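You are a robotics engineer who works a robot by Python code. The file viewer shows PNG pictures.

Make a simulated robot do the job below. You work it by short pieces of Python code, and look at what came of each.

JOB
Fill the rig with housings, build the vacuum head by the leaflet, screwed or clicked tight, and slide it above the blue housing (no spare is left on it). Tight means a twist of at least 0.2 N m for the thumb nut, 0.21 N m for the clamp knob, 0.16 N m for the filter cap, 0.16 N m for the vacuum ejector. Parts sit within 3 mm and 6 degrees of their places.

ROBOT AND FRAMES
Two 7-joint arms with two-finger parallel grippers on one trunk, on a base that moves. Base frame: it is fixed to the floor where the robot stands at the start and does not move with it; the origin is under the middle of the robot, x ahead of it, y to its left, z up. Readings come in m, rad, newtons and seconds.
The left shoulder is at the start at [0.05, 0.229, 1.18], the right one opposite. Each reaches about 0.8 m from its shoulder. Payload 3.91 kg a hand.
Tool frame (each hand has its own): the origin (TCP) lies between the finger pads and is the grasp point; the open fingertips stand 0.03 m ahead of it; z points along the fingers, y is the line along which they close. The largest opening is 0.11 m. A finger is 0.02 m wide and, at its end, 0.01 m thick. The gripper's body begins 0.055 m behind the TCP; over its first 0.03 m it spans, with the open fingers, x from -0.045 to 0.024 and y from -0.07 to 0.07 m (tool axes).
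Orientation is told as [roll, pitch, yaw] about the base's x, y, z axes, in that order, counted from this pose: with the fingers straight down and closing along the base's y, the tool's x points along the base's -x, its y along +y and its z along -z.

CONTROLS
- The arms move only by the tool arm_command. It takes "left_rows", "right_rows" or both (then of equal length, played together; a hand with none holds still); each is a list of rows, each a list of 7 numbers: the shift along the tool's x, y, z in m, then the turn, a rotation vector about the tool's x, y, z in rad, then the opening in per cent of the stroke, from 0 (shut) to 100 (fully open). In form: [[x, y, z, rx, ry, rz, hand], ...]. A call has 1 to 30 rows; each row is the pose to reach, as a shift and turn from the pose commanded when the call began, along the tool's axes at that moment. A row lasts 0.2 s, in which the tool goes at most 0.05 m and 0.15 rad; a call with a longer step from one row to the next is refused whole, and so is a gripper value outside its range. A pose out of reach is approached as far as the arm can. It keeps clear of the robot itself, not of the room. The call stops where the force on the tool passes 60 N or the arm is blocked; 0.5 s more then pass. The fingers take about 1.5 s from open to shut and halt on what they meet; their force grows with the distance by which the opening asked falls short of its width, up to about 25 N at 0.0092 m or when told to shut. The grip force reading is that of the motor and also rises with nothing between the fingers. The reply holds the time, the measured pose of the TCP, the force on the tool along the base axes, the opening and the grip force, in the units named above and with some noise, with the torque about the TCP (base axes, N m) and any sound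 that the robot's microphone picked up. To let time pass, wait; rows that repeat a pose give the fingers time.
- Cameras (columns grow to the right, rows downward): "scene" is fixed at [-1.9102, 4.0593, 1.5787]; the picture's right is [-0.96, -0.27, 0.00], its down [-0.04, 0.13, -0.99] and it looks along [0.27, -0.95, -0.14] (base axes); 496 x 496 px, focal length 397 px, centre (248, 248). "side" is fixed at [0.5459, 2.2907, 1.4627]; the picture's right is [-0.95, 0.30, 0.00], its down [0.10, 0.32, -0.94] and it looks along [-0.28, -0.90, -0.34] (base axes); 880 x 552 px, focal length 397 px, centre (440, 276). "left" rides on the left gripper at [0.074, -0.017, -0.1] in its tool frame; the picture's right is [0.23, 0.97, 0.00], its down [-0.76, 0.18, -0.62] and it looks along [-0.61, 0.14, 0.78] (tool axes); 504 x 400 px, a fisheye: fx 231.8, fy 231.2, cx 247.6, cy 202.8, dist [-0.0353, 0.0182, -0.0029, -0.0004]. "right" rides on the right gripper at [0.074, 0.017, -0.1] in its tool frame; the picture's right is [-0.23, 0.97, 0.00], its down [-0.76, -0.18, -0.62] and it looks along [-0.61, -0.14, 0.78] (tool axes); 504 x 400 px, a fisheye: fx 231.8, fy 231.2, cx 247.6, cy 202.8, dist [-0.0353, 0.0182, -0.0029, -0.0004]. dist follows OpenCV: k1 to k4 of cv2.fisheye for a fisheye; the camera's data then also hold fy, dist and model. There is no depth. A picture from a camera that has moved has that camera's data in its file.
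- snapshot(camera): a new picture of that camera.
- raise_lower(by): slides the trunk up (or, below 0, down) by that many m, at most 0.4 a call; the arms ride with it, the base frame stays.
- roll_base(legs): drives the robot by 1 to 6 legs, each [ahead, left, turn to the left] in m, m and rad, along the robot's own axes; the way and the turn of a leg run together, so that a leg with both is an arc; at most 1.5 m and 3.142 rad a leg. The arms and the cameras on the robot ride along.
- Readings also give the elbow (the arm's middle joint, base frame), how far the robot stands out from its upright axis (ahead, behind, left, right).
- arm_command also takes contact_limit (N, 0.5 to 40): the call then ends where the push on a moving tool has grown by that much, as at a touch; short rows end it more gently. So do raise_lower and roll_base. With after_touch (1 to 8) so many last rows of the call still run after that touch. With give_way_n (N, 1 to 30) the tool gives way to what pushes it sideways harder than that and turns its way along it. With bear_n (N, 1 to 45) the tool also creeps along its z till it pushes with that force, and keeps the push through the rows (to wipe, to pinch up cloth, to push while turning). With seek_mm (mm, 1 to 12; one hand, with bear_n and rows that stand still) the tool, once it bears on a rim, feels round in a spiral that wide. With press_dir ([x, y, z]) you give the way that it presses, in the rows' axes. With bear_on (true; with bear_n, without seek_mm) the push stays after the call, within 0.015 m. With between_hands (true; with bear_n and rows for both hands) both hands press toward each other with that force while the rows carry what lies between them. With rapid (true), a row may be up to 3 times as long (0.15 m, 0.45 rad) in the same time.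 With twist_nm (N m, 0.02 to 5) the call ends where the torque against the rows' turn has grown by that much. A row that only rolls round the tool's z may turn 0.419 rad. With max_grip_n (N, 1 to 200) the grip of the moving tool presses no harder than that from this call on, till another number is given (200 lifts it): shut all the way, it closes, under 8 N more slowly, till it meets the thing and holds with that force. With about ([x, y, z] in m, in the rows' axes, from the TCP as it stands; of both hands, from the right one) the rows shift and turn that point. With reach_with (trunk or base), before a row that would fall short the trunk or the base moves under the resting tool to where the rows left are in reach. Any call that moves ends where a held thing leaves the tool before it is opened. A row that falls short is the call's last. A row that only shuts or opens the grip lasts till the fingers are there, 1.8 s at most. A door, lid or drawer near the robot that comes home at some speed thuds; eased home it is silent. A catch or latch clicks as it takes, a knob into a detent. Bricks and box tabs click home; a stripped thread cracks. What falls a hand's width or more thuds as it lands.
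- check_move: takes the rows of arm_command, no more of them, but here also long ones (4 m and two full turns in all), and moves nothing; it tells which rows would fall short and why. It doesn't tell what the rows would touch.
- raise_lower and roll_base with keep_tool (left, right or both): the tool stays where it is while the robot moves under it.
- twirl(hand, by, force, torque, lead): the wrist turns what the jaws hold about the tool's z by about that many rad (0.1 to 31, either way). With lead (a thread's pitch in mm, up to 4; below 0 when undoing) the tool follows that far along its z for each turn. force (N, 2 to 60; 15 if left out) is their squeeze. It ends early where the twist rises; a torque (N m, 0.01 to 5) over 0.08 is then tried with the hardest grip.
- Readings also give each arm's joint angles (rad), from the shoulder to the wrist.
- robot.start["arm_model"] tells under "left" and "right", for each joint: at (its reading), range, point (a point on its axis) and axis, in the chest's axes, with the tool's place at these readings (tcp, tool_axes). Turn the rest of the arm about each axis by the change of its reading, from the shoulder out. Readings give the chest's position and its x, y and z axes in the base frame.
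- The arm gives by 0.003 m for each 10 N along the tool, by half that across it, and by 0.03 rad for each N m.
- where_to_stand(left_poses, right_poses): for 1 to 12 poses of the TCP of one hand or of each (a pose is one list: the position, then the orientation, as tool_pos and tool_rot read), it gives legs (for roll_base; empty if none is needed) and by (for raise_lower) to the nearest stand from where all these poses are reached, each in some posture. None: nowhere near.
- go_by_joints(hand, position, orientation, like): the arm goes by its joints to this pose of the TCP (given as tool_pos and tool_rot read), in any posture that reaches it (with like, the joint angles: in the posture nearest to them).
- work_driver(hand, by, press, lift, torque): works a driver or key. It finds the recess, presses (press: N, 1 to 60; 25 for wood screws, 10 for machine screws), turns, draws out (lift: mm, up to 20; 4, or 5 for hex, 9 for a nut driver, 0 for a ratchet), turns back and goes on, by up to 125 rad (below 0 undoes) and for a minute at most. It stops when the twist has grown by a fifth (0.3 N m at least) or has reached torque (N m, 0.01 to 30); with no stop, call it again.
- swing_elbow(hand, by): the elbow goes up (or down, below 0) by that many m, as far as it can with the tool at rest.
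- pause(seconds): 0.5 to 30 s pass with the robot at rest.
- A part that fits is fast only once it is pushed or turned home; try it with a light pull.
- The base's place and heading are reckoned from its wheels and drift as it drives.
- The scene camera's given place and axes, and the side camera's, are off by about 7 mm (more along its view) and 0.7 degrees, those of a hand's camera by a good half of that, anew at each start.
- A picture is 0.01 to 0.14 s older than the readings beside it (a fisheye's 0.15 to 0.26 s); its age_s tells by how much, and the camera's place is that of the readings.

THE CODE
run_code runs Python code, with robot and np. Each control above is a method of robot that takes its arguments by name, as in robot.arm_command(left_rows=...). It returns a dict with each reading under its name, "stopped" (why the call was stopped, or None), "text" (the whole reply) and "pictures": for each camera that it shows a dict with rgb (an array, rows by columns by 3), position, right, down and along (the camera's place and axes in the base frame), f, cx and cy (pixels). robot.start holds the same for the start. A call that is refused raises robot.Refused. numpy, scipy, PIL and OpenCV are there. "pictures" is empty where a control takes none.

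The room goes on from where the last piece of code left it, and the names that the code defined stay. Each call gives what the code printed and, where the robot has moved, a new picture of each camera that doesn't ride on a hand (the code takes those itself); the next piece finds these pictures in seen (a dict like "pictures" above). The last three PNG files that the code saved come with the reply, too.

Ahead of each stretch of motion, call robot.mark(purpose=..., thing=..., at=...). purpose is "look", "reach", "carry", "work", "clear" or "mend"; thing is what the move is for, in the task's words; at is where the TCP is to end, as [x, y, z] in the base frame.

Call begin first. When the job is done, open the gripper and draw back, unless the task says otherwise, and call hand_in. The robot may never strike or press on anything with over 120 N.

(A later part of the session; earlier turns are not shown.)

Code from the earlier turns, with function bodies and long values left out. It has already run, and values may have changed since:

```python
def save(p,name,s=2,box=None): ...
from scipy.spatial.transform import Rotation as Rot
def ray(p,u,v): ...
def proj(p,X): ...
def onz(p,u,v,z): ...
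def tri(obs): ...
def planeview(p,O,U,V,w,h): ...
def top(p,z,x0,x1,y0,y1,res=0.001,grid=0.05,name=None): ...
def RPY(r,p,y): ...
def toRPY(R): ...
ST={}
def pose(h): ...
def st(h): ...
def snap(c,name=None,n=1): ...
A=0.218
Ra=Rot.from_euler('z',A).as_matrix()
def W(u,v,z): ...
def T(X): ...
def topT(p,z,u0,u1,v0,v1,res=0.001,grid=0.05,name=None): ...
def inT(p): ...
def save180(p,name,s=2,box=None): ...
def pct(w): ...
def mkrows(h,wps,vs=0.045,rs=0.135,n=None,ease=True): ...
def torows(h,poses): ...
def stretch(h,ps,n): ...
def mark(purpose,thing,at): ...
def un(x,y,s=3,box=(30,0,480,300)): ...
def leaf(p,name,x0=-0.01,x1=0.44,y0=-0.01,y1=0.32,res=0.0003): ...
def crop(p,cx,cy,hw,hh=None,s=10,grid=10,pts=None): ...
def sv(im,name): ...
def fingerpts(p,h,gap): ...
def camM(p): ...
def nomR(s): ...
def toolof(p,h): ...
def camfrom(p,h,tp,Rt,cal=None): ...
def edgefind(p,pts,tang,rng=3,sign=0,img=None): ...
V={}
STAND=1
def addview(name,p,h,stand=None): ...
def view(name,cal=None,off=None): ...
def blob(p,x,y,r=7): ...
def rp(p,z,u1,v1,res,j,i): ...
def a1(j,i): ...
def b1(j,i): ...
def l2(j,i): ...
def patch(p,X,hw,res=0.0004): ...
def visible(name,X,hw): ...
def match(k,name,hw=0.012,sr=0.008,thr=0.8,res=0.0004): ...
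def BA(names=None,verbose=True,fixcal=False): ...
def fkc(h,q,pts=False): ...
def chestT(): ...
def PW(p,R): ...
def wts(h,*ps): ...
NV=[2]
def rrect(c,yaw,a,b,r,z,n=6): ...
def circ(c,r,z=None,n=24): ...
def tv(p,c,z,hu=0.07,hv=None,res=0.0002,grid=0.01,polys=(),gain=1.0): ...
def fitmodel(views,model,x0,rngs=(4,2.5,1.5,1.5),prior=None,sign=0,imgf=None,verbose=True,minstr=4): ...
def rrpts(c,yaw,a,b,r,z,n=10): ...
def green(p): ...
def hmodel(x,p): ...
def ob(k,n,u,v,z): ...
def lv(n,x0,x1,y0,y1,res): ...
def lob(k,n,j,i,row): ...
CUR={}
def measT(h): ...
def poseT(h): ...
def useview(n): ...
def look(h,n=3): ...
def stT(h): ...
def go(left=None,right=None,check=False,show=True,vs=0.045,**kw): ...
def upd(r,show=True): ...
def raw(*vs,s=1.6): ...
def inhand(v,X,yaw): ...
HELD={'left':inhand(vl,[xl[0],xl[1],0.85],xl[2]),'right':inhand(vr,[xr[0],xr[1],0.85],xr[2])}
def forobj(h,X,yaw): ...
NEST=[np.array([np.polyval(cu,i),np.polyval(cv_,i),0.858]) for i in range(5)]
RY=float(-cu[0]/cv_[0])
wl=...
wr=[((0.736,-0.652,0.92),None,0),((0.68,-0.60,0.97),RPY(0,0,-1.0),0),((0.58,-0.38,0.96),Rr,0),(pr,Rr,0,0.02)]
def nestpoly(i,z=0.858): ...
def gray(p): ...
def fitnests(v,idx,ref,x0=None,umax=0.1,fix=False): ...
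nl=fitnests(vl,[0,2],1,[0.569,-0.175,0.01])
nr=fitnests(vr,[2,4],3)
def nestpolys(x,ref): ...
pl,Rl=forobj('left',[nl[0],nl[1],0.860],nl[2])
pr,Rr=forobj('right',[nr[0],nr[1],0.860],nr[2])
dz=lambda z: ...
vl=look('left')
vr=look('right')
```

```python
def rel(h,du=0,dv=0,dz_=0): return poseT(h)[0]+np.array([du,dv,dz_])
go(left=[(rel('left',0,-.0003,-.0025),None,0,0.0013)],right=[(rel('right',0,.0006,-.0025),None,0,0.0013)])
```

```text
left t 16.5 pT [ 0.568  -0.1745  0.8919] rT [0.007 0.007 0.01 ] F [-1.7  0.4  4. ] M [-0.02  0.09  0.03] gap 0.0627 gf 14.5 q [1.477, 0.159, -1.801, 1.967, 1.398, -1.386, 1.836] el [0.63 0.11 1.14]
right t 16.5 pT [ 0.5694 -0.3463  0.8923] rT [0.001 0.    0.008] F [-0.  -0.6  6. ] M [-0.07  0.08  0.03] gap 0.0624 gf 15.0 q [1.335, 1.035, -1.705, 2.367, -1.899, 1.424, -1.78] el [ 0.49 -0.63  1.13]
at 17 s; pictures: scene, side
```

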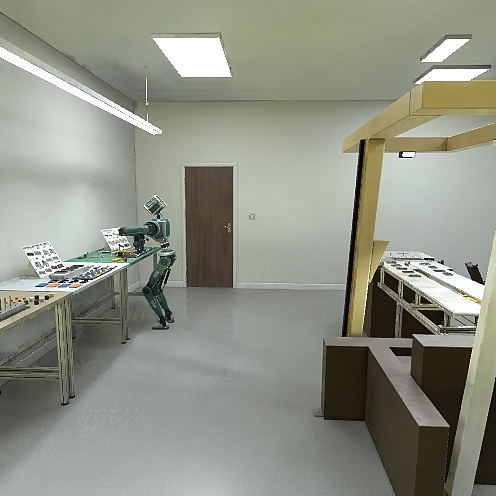

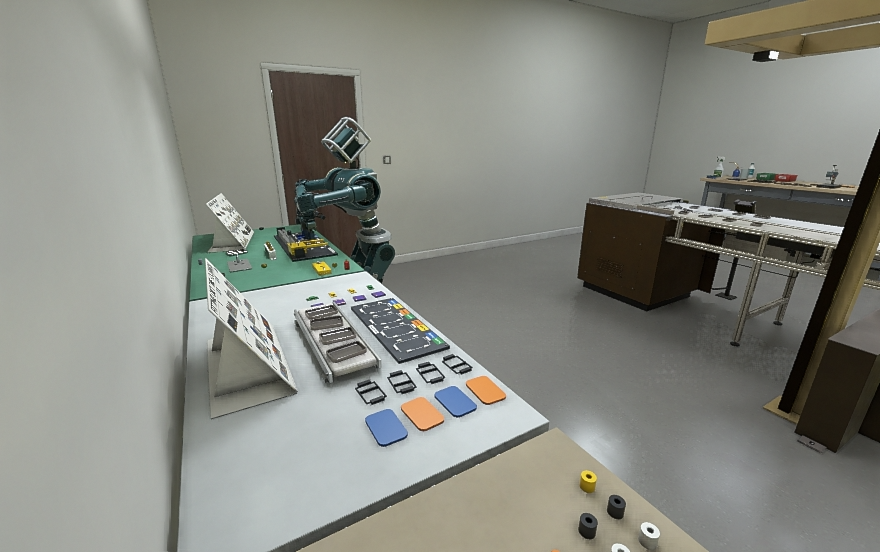

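```python
mark('clear','housings',(0.569,-0.346,0.93))
go(left=[(rel('left',0,0,.002),None,66)],right=[(rel('right',0,0,.002),None,66)],show=False)
go(left=[(None,None,66),(None,None,66),(rel('left',0,0,.04),None,66,0.02)],right=[(None,None,66),(None,None,66),(rel('right',0,0,.04),None,66,0.02)])
mark('reach','housing',(0.513,-0.617,0.945))
go(left=[((0.60,-0.18,1.0),None,80),((0.79,-0.19,1.04),RPY(0,-0.15,0.1),85)],right=[((0.56,-0.40,0.965),RPY(0,0,-0.3),75),((0.513,-0.617,0.945),RPY(0,0,-1.571),85)])
vl=look('left');vr=look('right')
xr=fitmodel([vr],hmodel,[0.513,-0.617,-1.571,0.098,0.0615,0.0128,0.861],prior=[1,1,1,.002,.002,.0002,1e-6],imgf=green,rngs=(8,4,2,1.5))
sv(tv(vr,xr,0.861,polys=[rrect(xr,xr[2],*xr[3:])]),'a.png')
sv(raw(vl,vr),'b.png')
top(vl,0.861,0.68,1.18,-0.36,0.24,0.0005,0.02,'c.png');
```

```text
left t 18.6 pT [ 0.5685 -0.1746  0.9342] rT [ 0.004 -0.001  0.009] F [ 0.4  0.8 -0.7] M [0.02 0.03 0.  ] gap 0.0724 gf 0.1 q [1.543, 0.169, -1.719, 2.005, 1.48, -1.45, 1.847] el [0.63 0.12 1.16]
right t 18.6 pT [ 0.5707 -0.345   0.9311] rT [0.001 0.    0.01 ] F [0.9 0.2 0.2] M [-0.04 -0.    0.03] gap 0.0723 gf 0.2 q [1.414, 1.051, -1.63, 2.409, -1.77, 1.497, -1.777] el [ 0.49 -0.64  1.15]
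left t 21.9 pT [ 0.7891 -0.1884  1.04  ] rT [ 0.001 -0.156  0.105] F [-0.7  0.2 -0.5] M [-0.05  0.02  0.01] gap 0.0938 gf 0.1 q [1.707, 0.045, -1.59, 1.23, 1.555, -1.56, 1.283] el [0.63 0.08 1.21]
right t 21.9 pT [ 0.5111 -0.6184  0.9438] rT [-0.002 -0.002 -1.57 ] F [0.4 0.2 0.5] M [ 0.    0.01 -0.01] gap 0.0932 gf 0.1 q [1.405, 1.974, -1.6, 2.21, -1.628, 1.386, -1.326] el [ 0.22 -0.67  1.19]
view L11
view R12
fit [ 0.5082 -0.6158 -1.5752  0.0989  0.062   0.013   0.861 ] med res 0.10 67
at 22 s; pictures: scene, side, a.png, b.png, c.png
```

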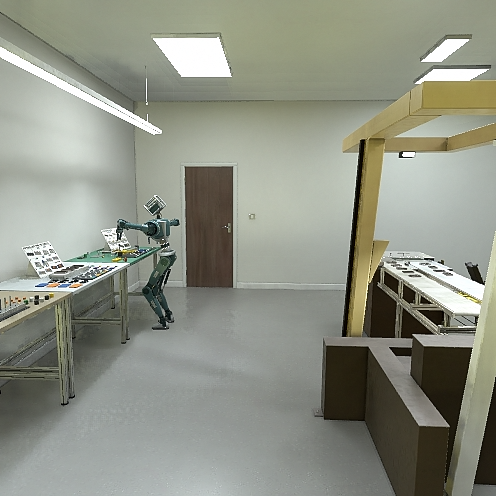

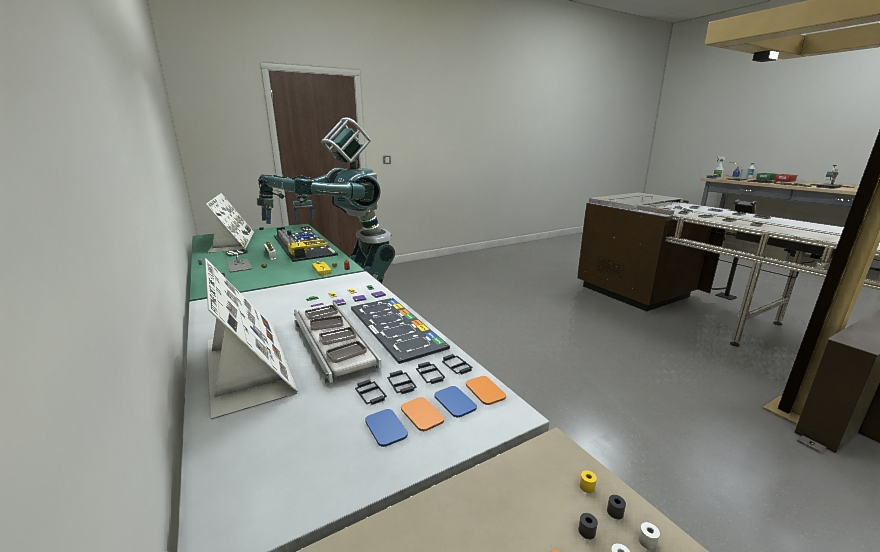

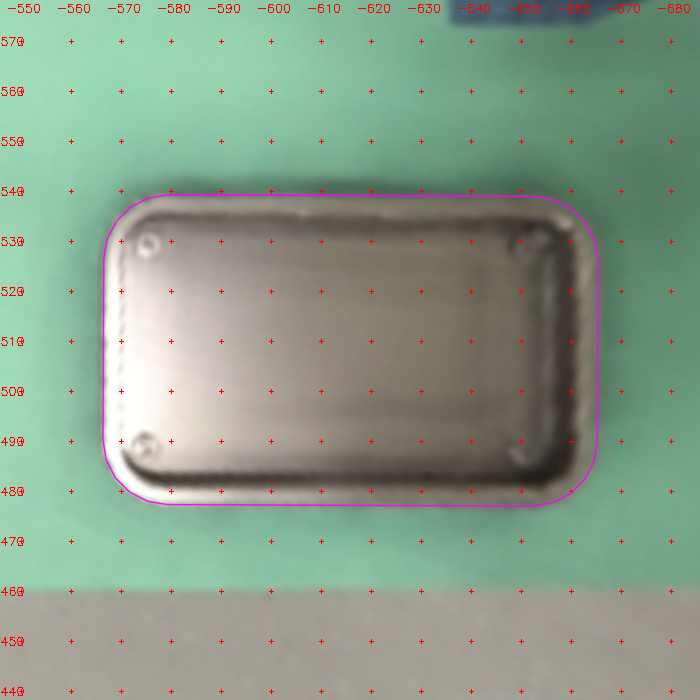

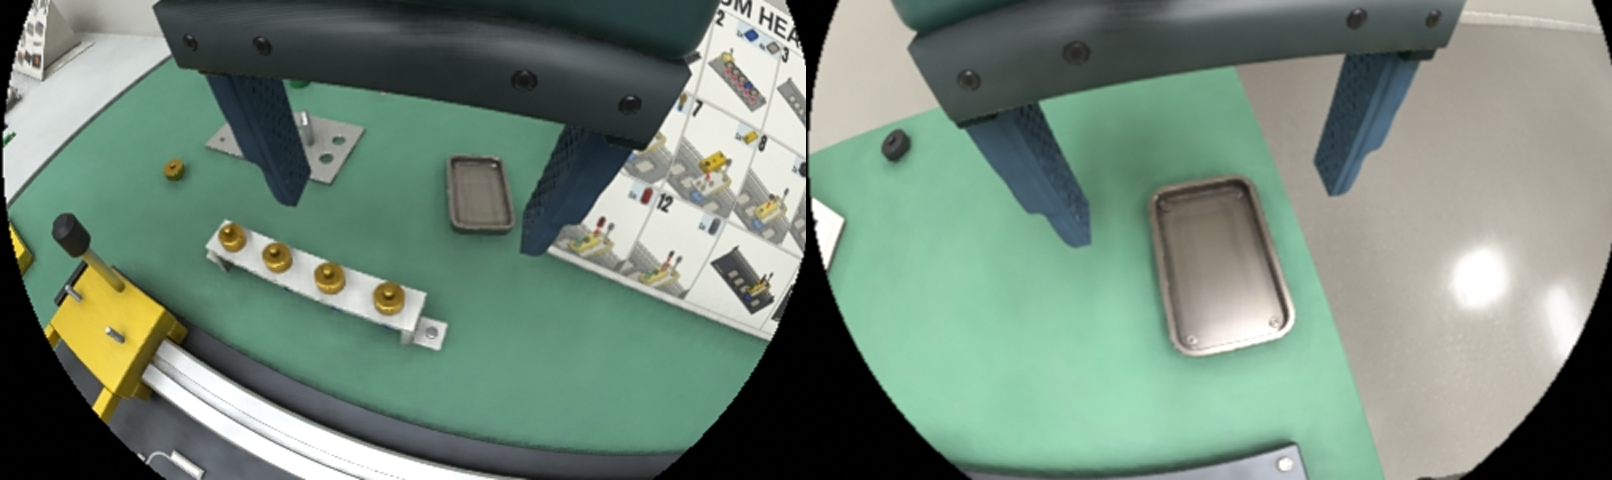

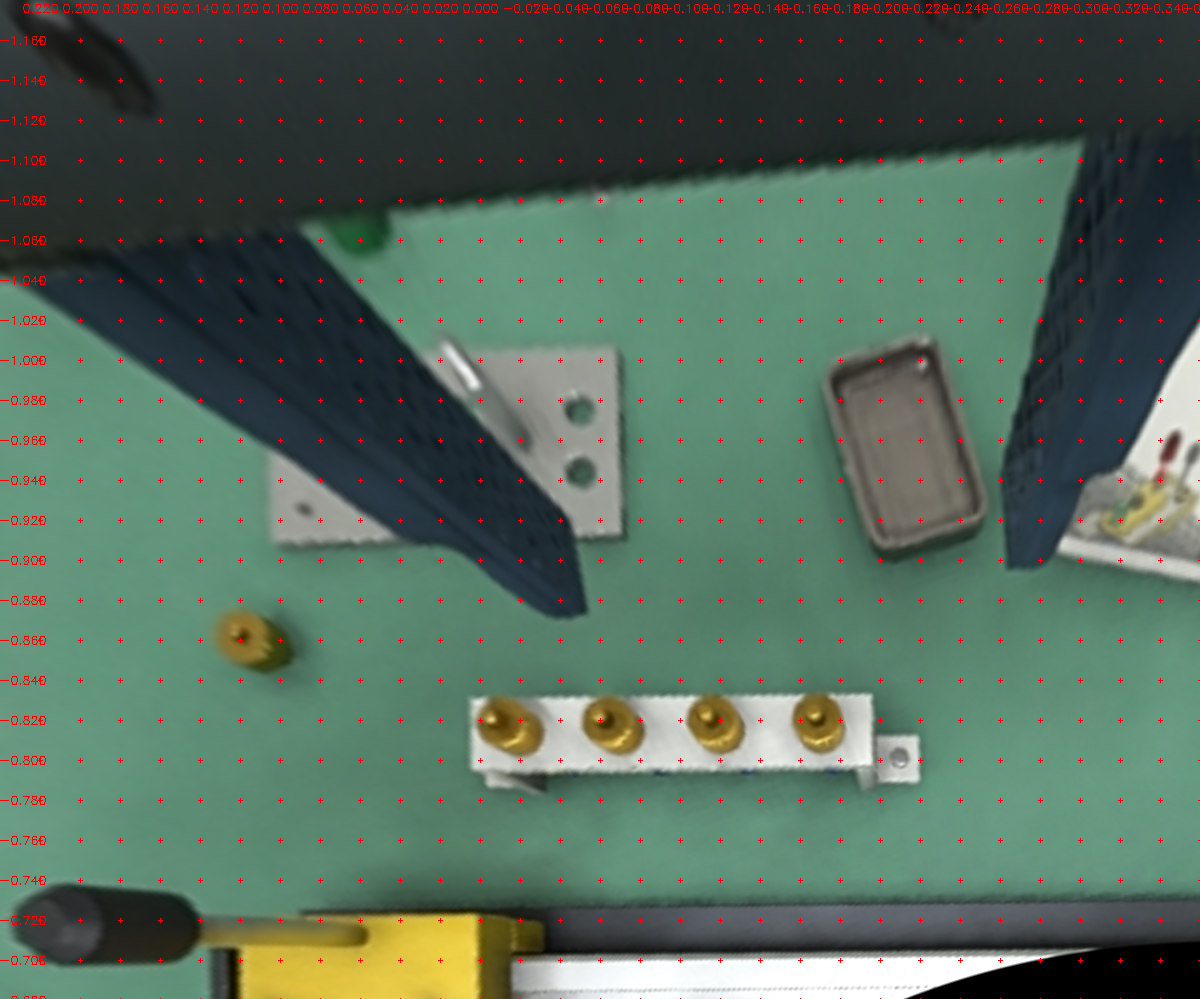

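```python
Rr=RPY(0,0,xr[2])
go(right=[((xr[0],xr[1],0.90),Rr,74),((xr[0],xr[1],0.882),Rr,70,0.012)],show=False)
go(right=[(None,None,0)],max_grip_n=15)
vr=look('right')
xr=fitmodel([vr],hmodel,xr,prior=[1,1,1,.002,.002,.0002,1e-6],imgf=green)
HELD['right']=inhand(vr,[xr[0],xr[1],0.85],xr[2]); print(HELD['right'][0])
pr,Rr=forobj('right',NEST[4]+[0,0,0.032],RY)
mark('carry','housing',pr)
go(right=[(rel('right',0,0,.035),None,0),((0.55,-0.52,0.945),RPY(0,0,-0.7),0),(pr+dz(0.01),Rr,0),(pr,Rr,0)])
vr=look('right')
sv(tv(vr,NEST[4],0.862,0.09,0.15,res=0.00022,polys=[rrect(NEST[j],RY,0.0995,0.063,0.012,0.862) for j in range(5)]),'a.png')
sv(raw(vr,s=2),'b.png')
```

```text
right t 23.9 pT [ 0.51   -0.6151  0.8828] rT [-0.003  0.001 -1.575] F [ 0.3 -0.1 -0.7] M [ 0.03 -0.02 -0.02] gap 0.0623 gf 14.0 q [1.382, 1.911, -1.817, 2.168, -1.763, 1.19, -1.272] el [ 0.24 -0.67  1.19]
view R13
fit [ 0.5089 -0.6158 -1.5729  0.0987  0.0621  0.0129  0.861 ] med res 0.18 62
[-0.0002  0.      0.0328]
right t 27.3 pT [ 0.5742 -0.4304  0.923 ] rT [ 0.    -0.003  0.003] F [ 0.4  0.9 -0.4] M [-0.04  0.02 -0.03] gap 0.0623 gf 14.5 q [1.34, 1.361, -1.592, 2.377, -1.785, 1.436, -2.105] el [ 0.4  -0.68  1.16]
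view R14
at 27 s; pictures: scene, side, a.png, b.png
```

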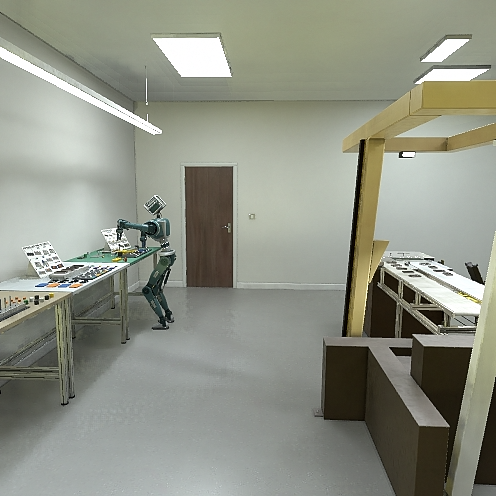

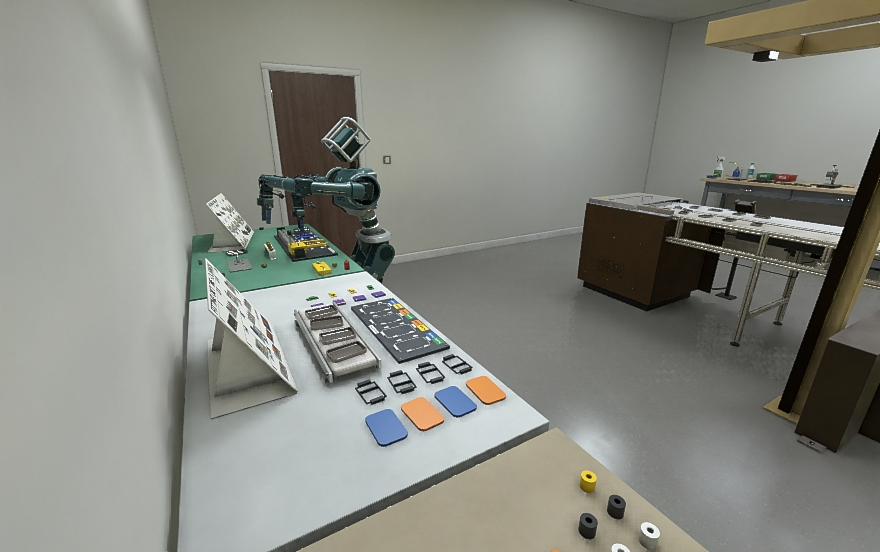

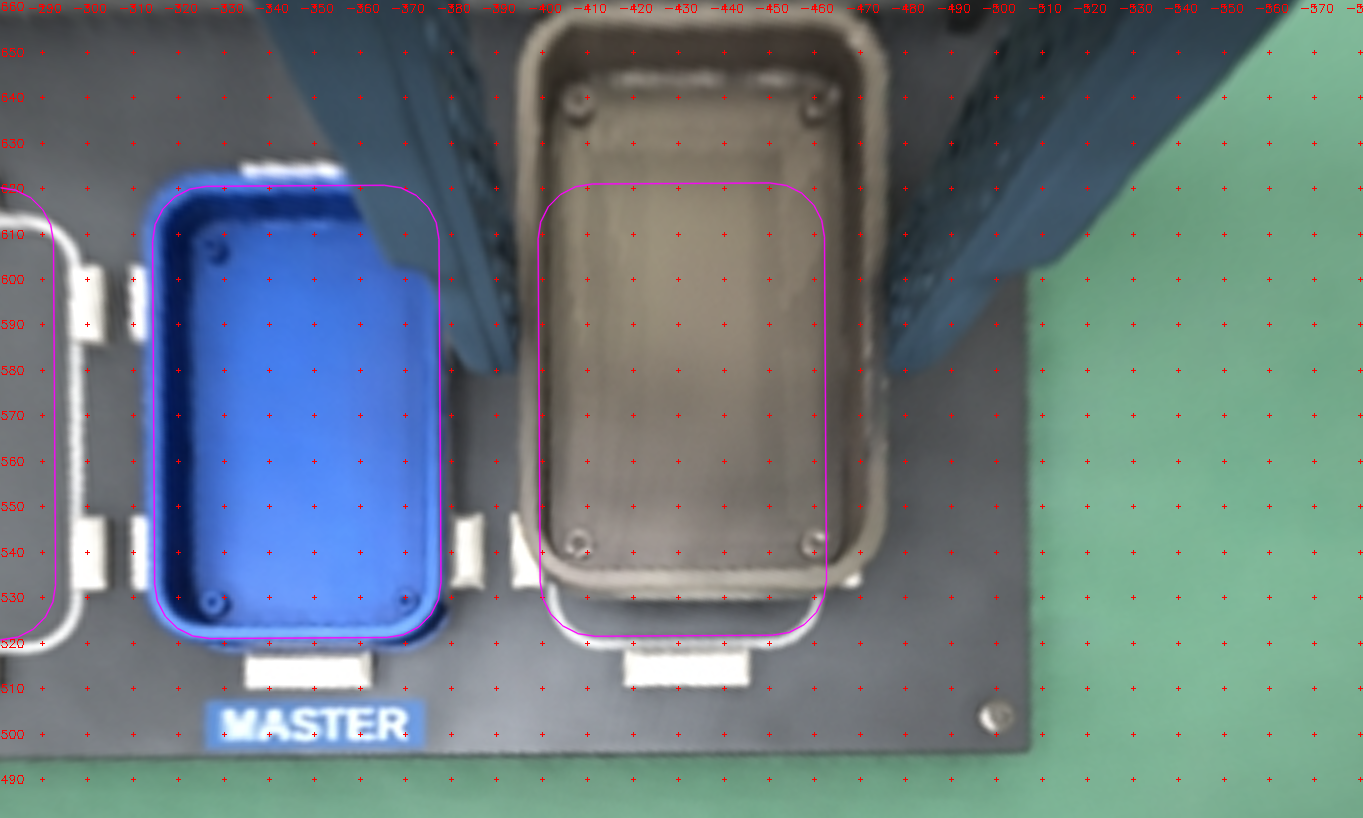

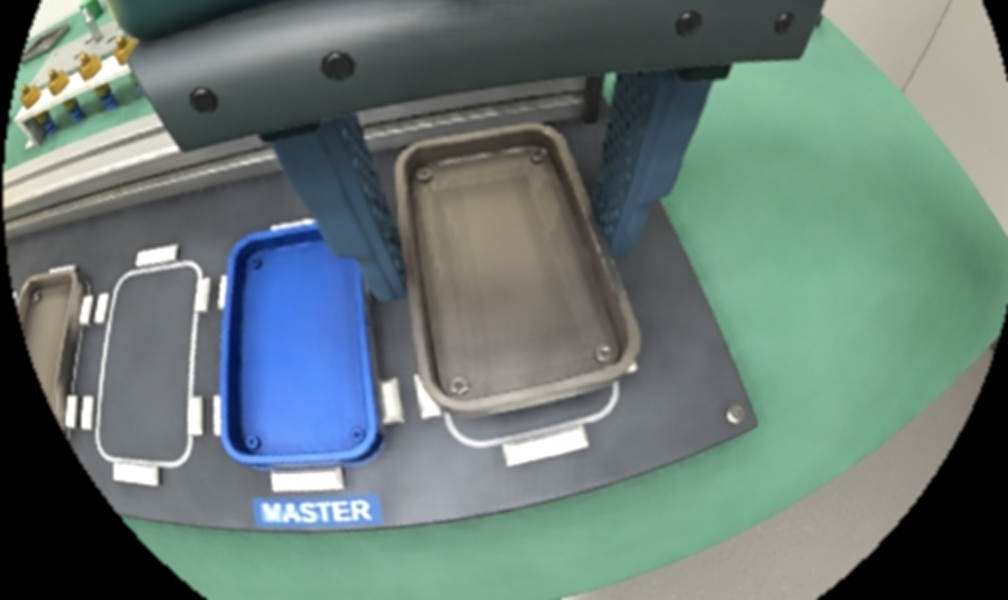

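```python
print(vr['tp'],toRPY(vr['tR']),measT('right')[0])
def fitnests(v,sel,ref,x0=None,zfix=None):
    """sel: {nest index: max local u of the used points}; outer edge of the painted line"""
    base=rrpts((0,0),0,.0995,.063,.012,0)[0]
    def model(x,p):
        Ps=[];Ts=[]
        for i,um in sel.items():
            c=np.array(x[:2])+(i-ref)*0.085*np.array([np.sin(x[2]),-np.cos(x[2])])
            a,b=rrpts(c,x[2],.0996,.0632,.012,x[3]); keep=base[:,0]<um
            Ps.append(a[keep]);Ts.append(b[keep])
        return np.vstack(Ps),np.vstack(Ts)
    x0=x0 if x0 is not None else [*NEST[ref][:2],RY,0.861]
    x=fitmodel([v],model,x0,rngs=(4,3,1.5,1.2),prior=[1,1,1,zfix or 1],sign=-1,imgf=gray,minstr=12)
    return np.r_[x,.0996,.0632,.012]
nr=fitnests(vr,{2:1,4:-0.038},4,[0.571,-0.4315,0.005,0.857])
sv(tv(vr,np.array(nr[:2])+[0,0.06],nr[3],0.09,0.17,res=0.00025,polys=nestpolys(nr,4)),'a.png')
c,Rc=chestT(); p,R=fkc('right',ST['right_joint angles']); print(c,c+Rc@p,ST['trunk travel left (down, up)'])
v2=look('right');print(v2['tp']); fitnests(v2,{2:1,4:-0.038},4,[0.571,-0.4315,0.005,0.857])
```

```text
[ 0.5733 -0.4309  0.9232] [-0.0015 -0.0024  0.0024] [ 0.5742 -0.4304  0.923 ]
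fit [ 0.5697 -0.432   0.0073  0.8556] med res 0.12 69
[ 0.2702 -0.1485  1.1766] [ 0.5734 -0.4302  0.9223] [-0.395, 0.108]
view R15
[ 0.5733 -0.4309  0.9232]
fit [ 0.5697 -0.432   0.0072  0.8556] med res 0.13 68
at 27 s; pictures: a.png
```

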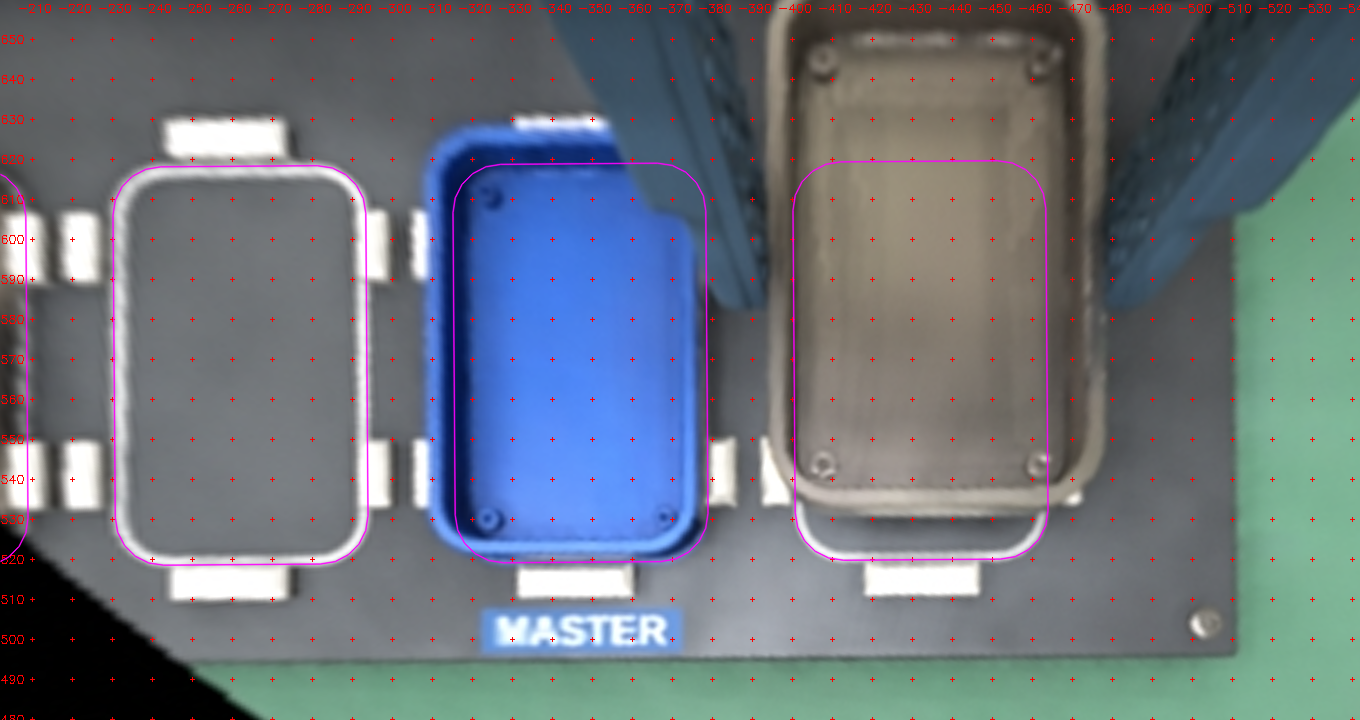

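```python
for i in range(3):
    p=inT(snap('right')); addview('tmp',p,'right'); print(p['age_s'],end=' '); fitnests(view('tmp'),{2:1,4:-0.038},4,[0.571,-0.4315,0.005,0.857])
upd(robot.pause(seconds=0.5)); stT('right'); print(ST['trunk travel left (down, up)'],ST['chest position'])
for i in range(2):
    p=inT(snap('right')); addview('tmp',p,'right'); print(p['age_s'],view('tmp')['tp'],end=' '); fitnests(view('tmp'),{2:1,4:-0.038},4,[0.571,-0.4315,0.005,0.857])
V.pop('tmp');
```

```text
0.244 fit [ 0.5697 -0.432   0.007   0.8556] med res 0.14 70
0.244 fit [ 0.5697 -0.432   0.007   0.8557] med res 0.12 67
0.244 fit [ 0.5696 -0.432   0.0069  0.8556] med res 0.15 69
right t 27.8 pT [ 0.5743 -0.4303  0.9233] rT [ 0.    -0.003  0.002] F [0.7 0.5 0.6] M [ 0.02 -0.01  0.01] gap 0.0623 gf 14.2 q [1.342, 1.361, -1.592, 2.377, -1.785, 1.436, -2.103] el [ 0.41 -0.68  1.16]
[-0.395, 0.108] [0.2959, -0.0865, 1.1766]
0.255 [ 0.5734 -0.4309  0.9236] fit [ 0.5701 -0.4316  0.0084  0.8602] med res 0.14 67
0.255 [ 0.5734 -0.4309  0.9236] fit [ 0.57   -0.4316  0.0083  0.8602] med res 0.14 66
at 28 s; pictures: scene, side
```

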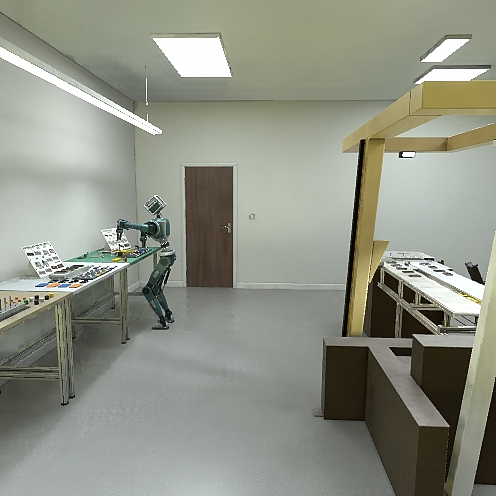

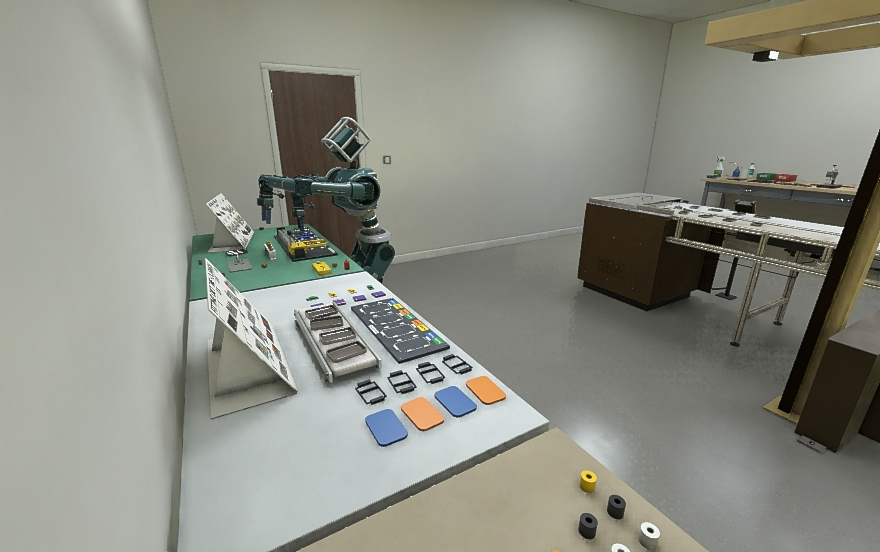

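```python
def look(h,n=3,wait=True):
    if wait: upd(robot.pause(seconds=0.5))
    NV[0]+=1; name=h[0].upper()+str(NV[0])
    addview(name,inT(snap(h,None,n+1)),h); print('view',name); v=useview(name); v['name']=name; return v
vr=look('right',wait=False); nr=fitnests(vr,{2:1,4:-0.038},4,[0.570,-0.4316,0.008,0.860])
pr,Rr=forobj('right',[nr[0],nr[1],0.862],nr[2])
go(right=[(pr+dz(.011),Rr,0,0.01)],show=False)
go(right=[(pr+dz(-.003),Rr,0,0.003)],contact_limit=6)
vr=look('right',wait=False)
sv(tv(vr,nr,0.866,0.075,0.12,res=0.0002,grid=0,gain=1.3),'a.png')
```

```text
view R16
fit [ 0.5701 -0.4316  0.0084  0.8602] med res 0.13 67
STOPPED: stopped in row 5 (right hand): the force on the tool changed by as much as was asked; the commanded pose now lies on the row's line, as far along as the tool got
stopped in row 5 (right hand): the force on the tool changed by as much as was asked; the commanded pose now lies on the row's line, as far along as the tool got
right t 30.2 pT [ 0.5696 -0.4301  0.897 ] rT [0.001 0.002 0.008] F [0.5 0.7 0.8] M [ 0.    0.02 -0.03] gap 0.0623 gf 14.2 q [1.278, 1.353, -1.628, 2.363, -1.864, 1.379, -2.103] el [ 0.41 -0.67  1.15]
view R17
at 30 s; pictures: scene, side, a.png
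```

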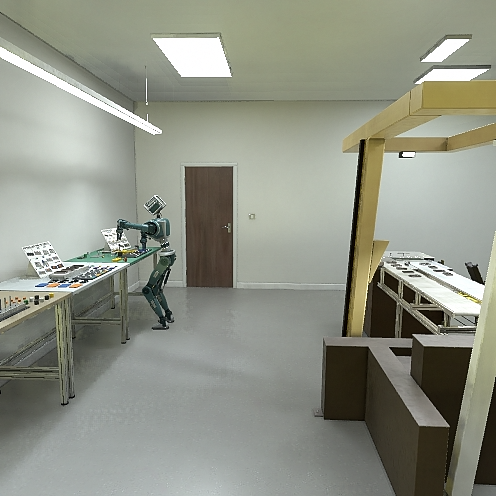

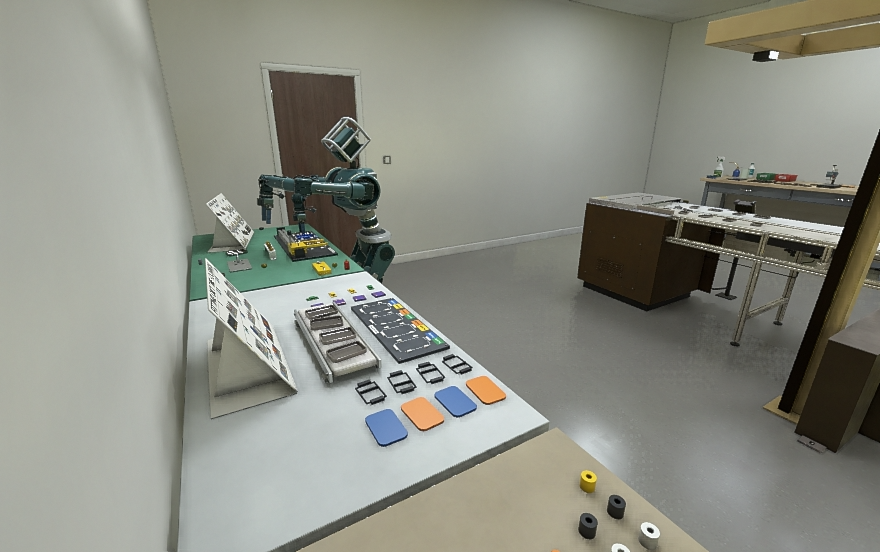

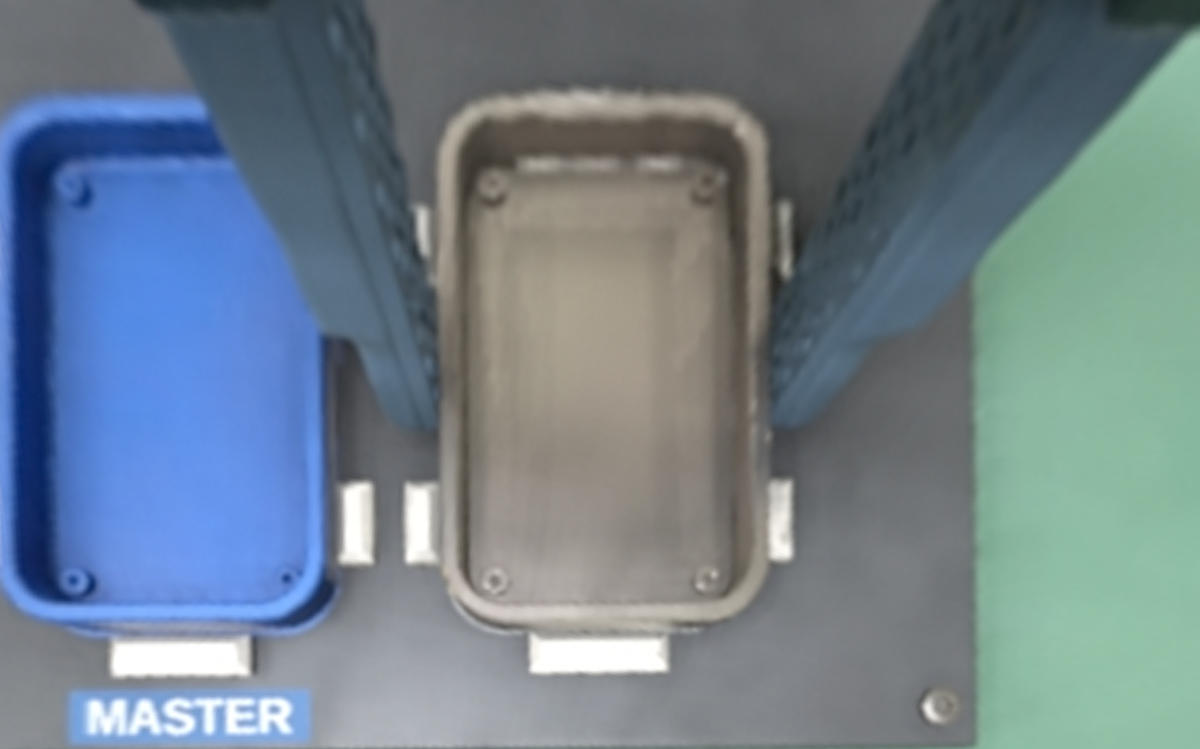

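```python
mark('clear','housing',(0.56,-0.43,1.05))
go(right=[(None,None,66)],show=False)
go(right=[(None,None,66),(rel('right',0,0,.04),None,66,0.02),((0.57,-0.43,1.06),None,66)])
def baseT():
    x,y,h=ST['robot x, y, heading']; p=T([x,y,0]); return p[0],p[1],h-A
def drive(u,v,th,**kw):
    u0,v0,t0=baseT(); d=th-t0; ang=t0+d/2; s=np.sinc(d/2/np.pi)
    a=((u-u0)*np.cos(ang)+(v-v0)*np.sin(ang))/s; l=(-(u-u0)*np.sin(ang)+(v-v0)*np.cos(ang))/s
    r=upd(robot.roll_base(legs=[[float(a),float(l),float(d)]],**kw)); CUR.clear()
    global STAND; STAND+=1
    print('base',np.round(baseT(),4),'trunk',ST['trunk travel left (down, up)']); stT('left');stT('right'); return r
print(baseT())
mark('reach','housing',(0.79,-0.19,1.04))
drive(0.266,0.085,-1.0,keep_tool='left')
vl=look('left')
top(vl,0.861,0.68,1.18,-0.36,0.24,0.0005,0.02,'c.png');
```

```text
right t 32.9 pT [ 0.5694 -0.4292  1.0572] rT [0.001 0.002 0.008] F [0.6 0.1 0.2] M [ 0.01 -0.04  0.01] gap 0.0727 gf 0.0 q [1.587, 1.351, -1.292, 2.381, -1.351, 1.772, -2.091] el [ 0.41 -0.68  1.18]
(np.float64(0.26703285266588433), np.float64(-0.14928648832737706), 0.0040000000000000036)
STOPPED: stopped in leg 1: the robot was blocked (the scanner: something stands in the base's way); the commanded pose is now the measured one
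stops so far: 1 | stopped in leg 1: the robot was blocked (the scanner: something stands in the base's way); the commanded pose is now the measured one
base [ 0.2548  0.0661 -0.904 ] trunk [-0.397, 0.106]
left t 43.3 pT [ 0.7876 -0.1908  1.0415] rT [-0.003 -0.155  0.097] F [-0.3  0.6 -0.5] M [-0.   -0.02  0.01] gap 0.0938 gf 0.1 q [1.726, 0.768, -1.635, 1.546, 1.529, -1.646, 1.775] el [0.77 0.1  1.21]
right t 43.3 pT [ 0.2217 -0.3441  1.0576] rT [-0.002  0.002 -0.906] F [ 0.7  0.  -0.2] M [ 0.01 -0.01 -0.02] gap 0.0727 gf 0.2 q [1.587, 1.351, -1.292, 2.379, -1.353, 1.772, -2.091] el [-0.07 -0.37  1.18]
stops so far: 1
view L18
at 44 s; pictures: scene, side, c.png
```

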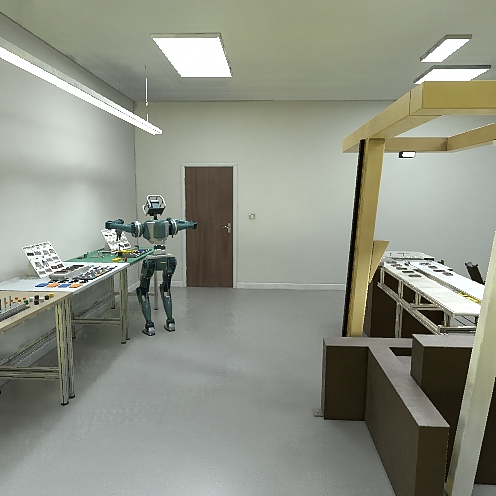

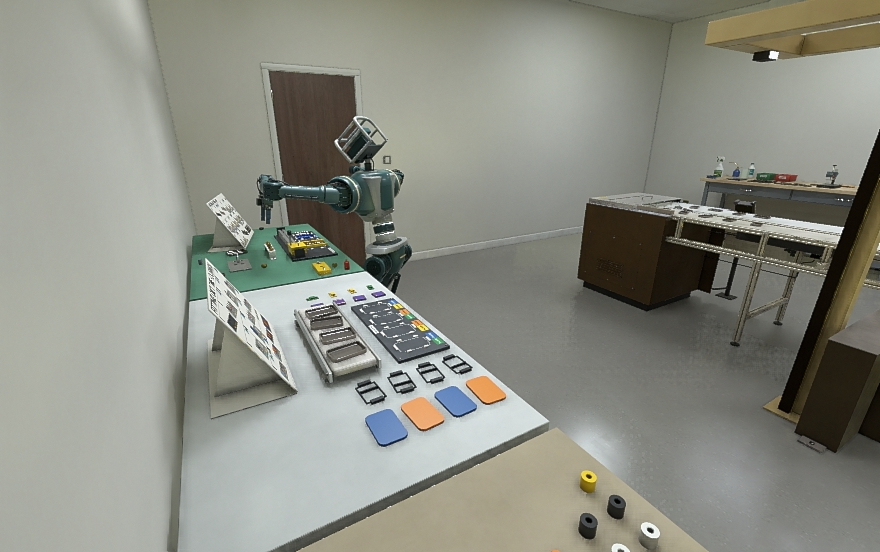

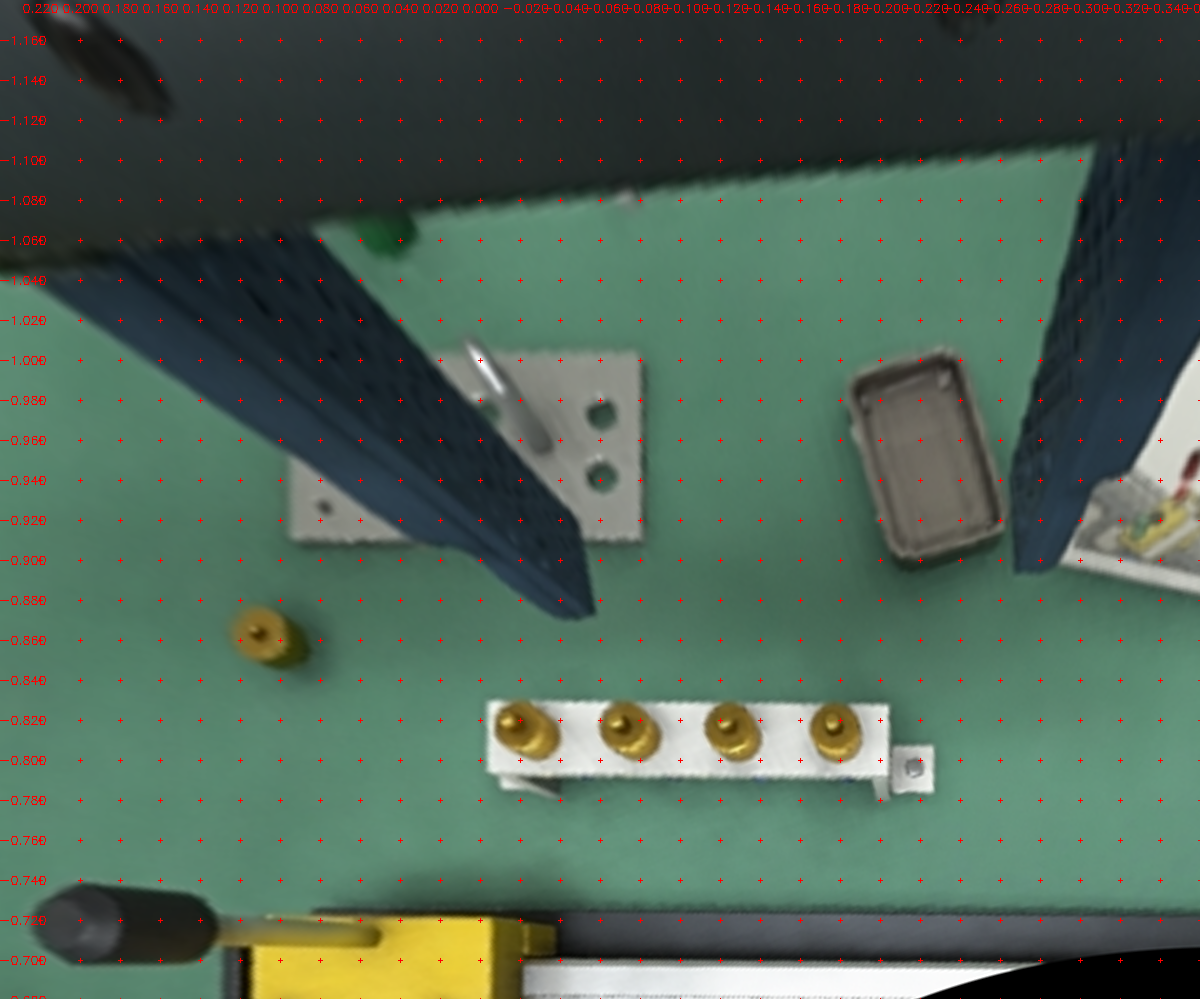

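```python
FR={'R':Ra.T.copy(),'t':np.zeros(3)}
def Tp(X): return FR['R']@np.asarray(X,float)+FR['t']
def T(X): return FR['R']@np.asarray(X,float)
def W(u,v,z): return FR['R'].T@(np.array([u,v,z])-FR['t'])
def inT(p):
    q=dict(p); q['position']=Tp(p['position'])
    for k in('right','down','along'): q[k]=T(p[k])
    return q
def measT(h):
    p,R=pose(h); return Tp(p),FR['R']@R
def chestT(): return Tp(ST['chest position']),FR['R']@np.array(ST['chest axes']).T
def PW(p,R): return [*map(float,W(*p)),*map(float,toRPY(FR['R'].T@R))]
def baseT():
    x,y,h=ST['robot x, y, heading']; p=Tp([x,y,0]); return p[0],p[1],h+np.arctan2(FR['R'][1,0],FR['R'][0,0])
def stT(h):
    p,R=measT(h)
    print(h,'t',ST['t'],'pT',p,'rT',toRPY(R).round(3),'F',T(ST[h+'_ft_force']).round(1),'M',T(ST[h+'_moment']).round(2),'gap',ST[h+'_finger_gap'],'gf',ST[h+'_grasp_force'],'q',ST[h+'_joint angles'],'el',Tp(ST[h+'_elbow']).round(2))
def reframe(seen_,true_):
    a=np.array(seen_)[:,:2];b=np.array(true_)[:,:2]; ca,cb=a.mean(0),b.mean(0); a0,b0=a-ca,b-cb
    th=np.arctan2((a0[:,0]*b0[:,1]-a0[:,1]*b0[:,0]).sum(),(a0*b0).sum()); Rz=Rot.from_euler('z',th).as_matrix(); t=np.r_[cb,0]-Rz@np.r_[ca,0]
    FR['R']=Rz@FR['R']; FR['t']=Rz@FR['t']+t; CUR.clear()
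    print('reframe',round(th,4),cb-ca,'res',((a@Rz[:2,:2].T+t[:2])-b).round(4).tolist())
reframe([(.9725,-.0605),(.942,-.0605),(.796,-.217),(.8635,.111)],[(.9745,-.050),(.944,-.0505),(.801,-.2095),(.8625,.120)])
vl=look('left',wait=False)
xl=fitmodel([vl],hmodel,[0.958,-0.213,0.26,0.099,0.062,0.0128,0.861],prior=[1,1,1,.0005,.0005,.0002,1e-6],imgf=green,rngs=(4,2,1.5))
def tip(X,R): return np.array(X)-0.03*R[:,2]
Rl=RPY(0,-0.35,xl[2]); print(baseT())
pg=tip([xl[0],xl[1],0.8555],Rl)
go(left=[(pg+[-0.015,0,0.05],Rl,80),(pg,Rl,72)],check=True)
```

```text
reframe 0.0178 [0.002  0.0092] res [[0.0001, 0.0002], [0.0001, 0.0001], [-0.0001, 0.0], [0.0, -0.0003]]
view L19
fit [ 0.9584 -0.2124  0.2872  0.1002  0.0635  0.0129  0.861 ] med res 0.21 67
(np.float64(0.2547321616619364), np.float64(0.06391557637715467), np.float64(-0.8862011559595294))
7 rows: every row is in reach
at 44 s; pictures: scene, side
```

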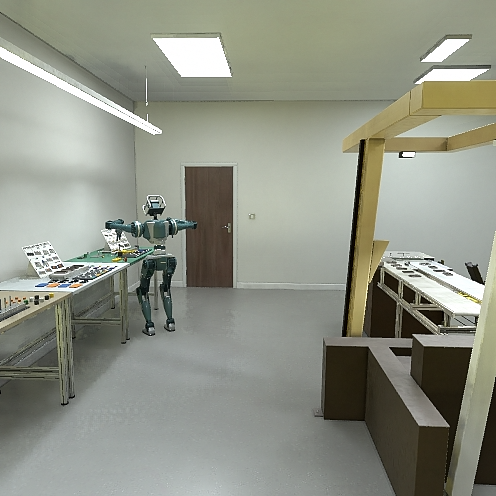

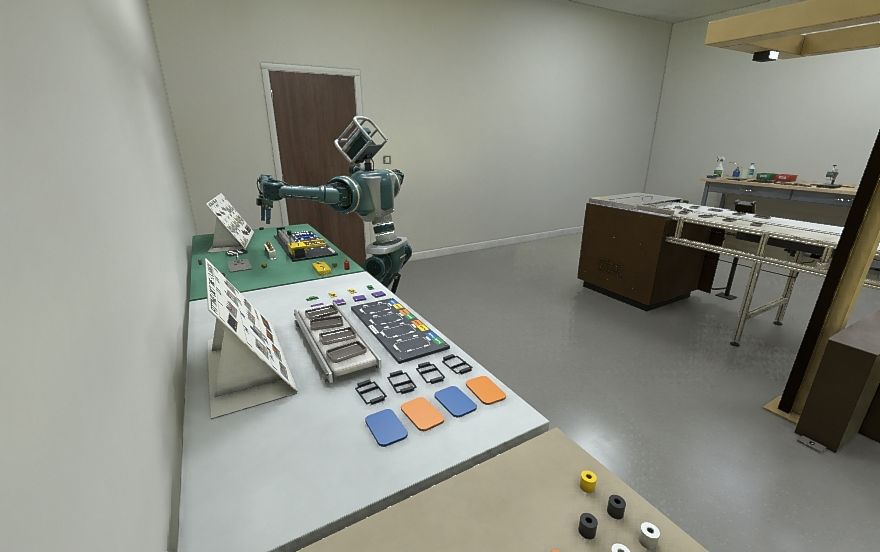

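```python
mark('reach','housing',pg)
go(left=[(pg+[-0.017,-0.005,0.05],Rl,76)])
vl=look('left')
xl=fitmodel([vl],hmodel,xl,prior=[1,1,1,.0005,.0005,.0002,1e-6],imgf=green,rngs=(4,2,1.5))
sv(tv(vl,xl,0.861,polys=[rrect(xl,xl[2],*xl[3:])]),'a.png'); sv(raw(vl,s=2),'b.png')
```

```text
stops so far: 1
left t 45.3 pT [ 0.9336 -0.2184  0.9342] rT [ 0.002 -0.35   0.286] F [-0.1 -0.1 -0.5] M [-0.02  0.    0.  ] gap 0.0835 gf 0.0 q [1.513, 0.494, -1.712, 0.817, 1.293, -1.4, 1.553] el [0.75 0.03 1.16]
stops so far: 1
view L20
fit [ 0.9616 -0.2123  0.2963  0.1     0.0632  0.013   0.861 ] med res 0.15 67
at 46 s; pictures: scene, side, a.png, b.png
```

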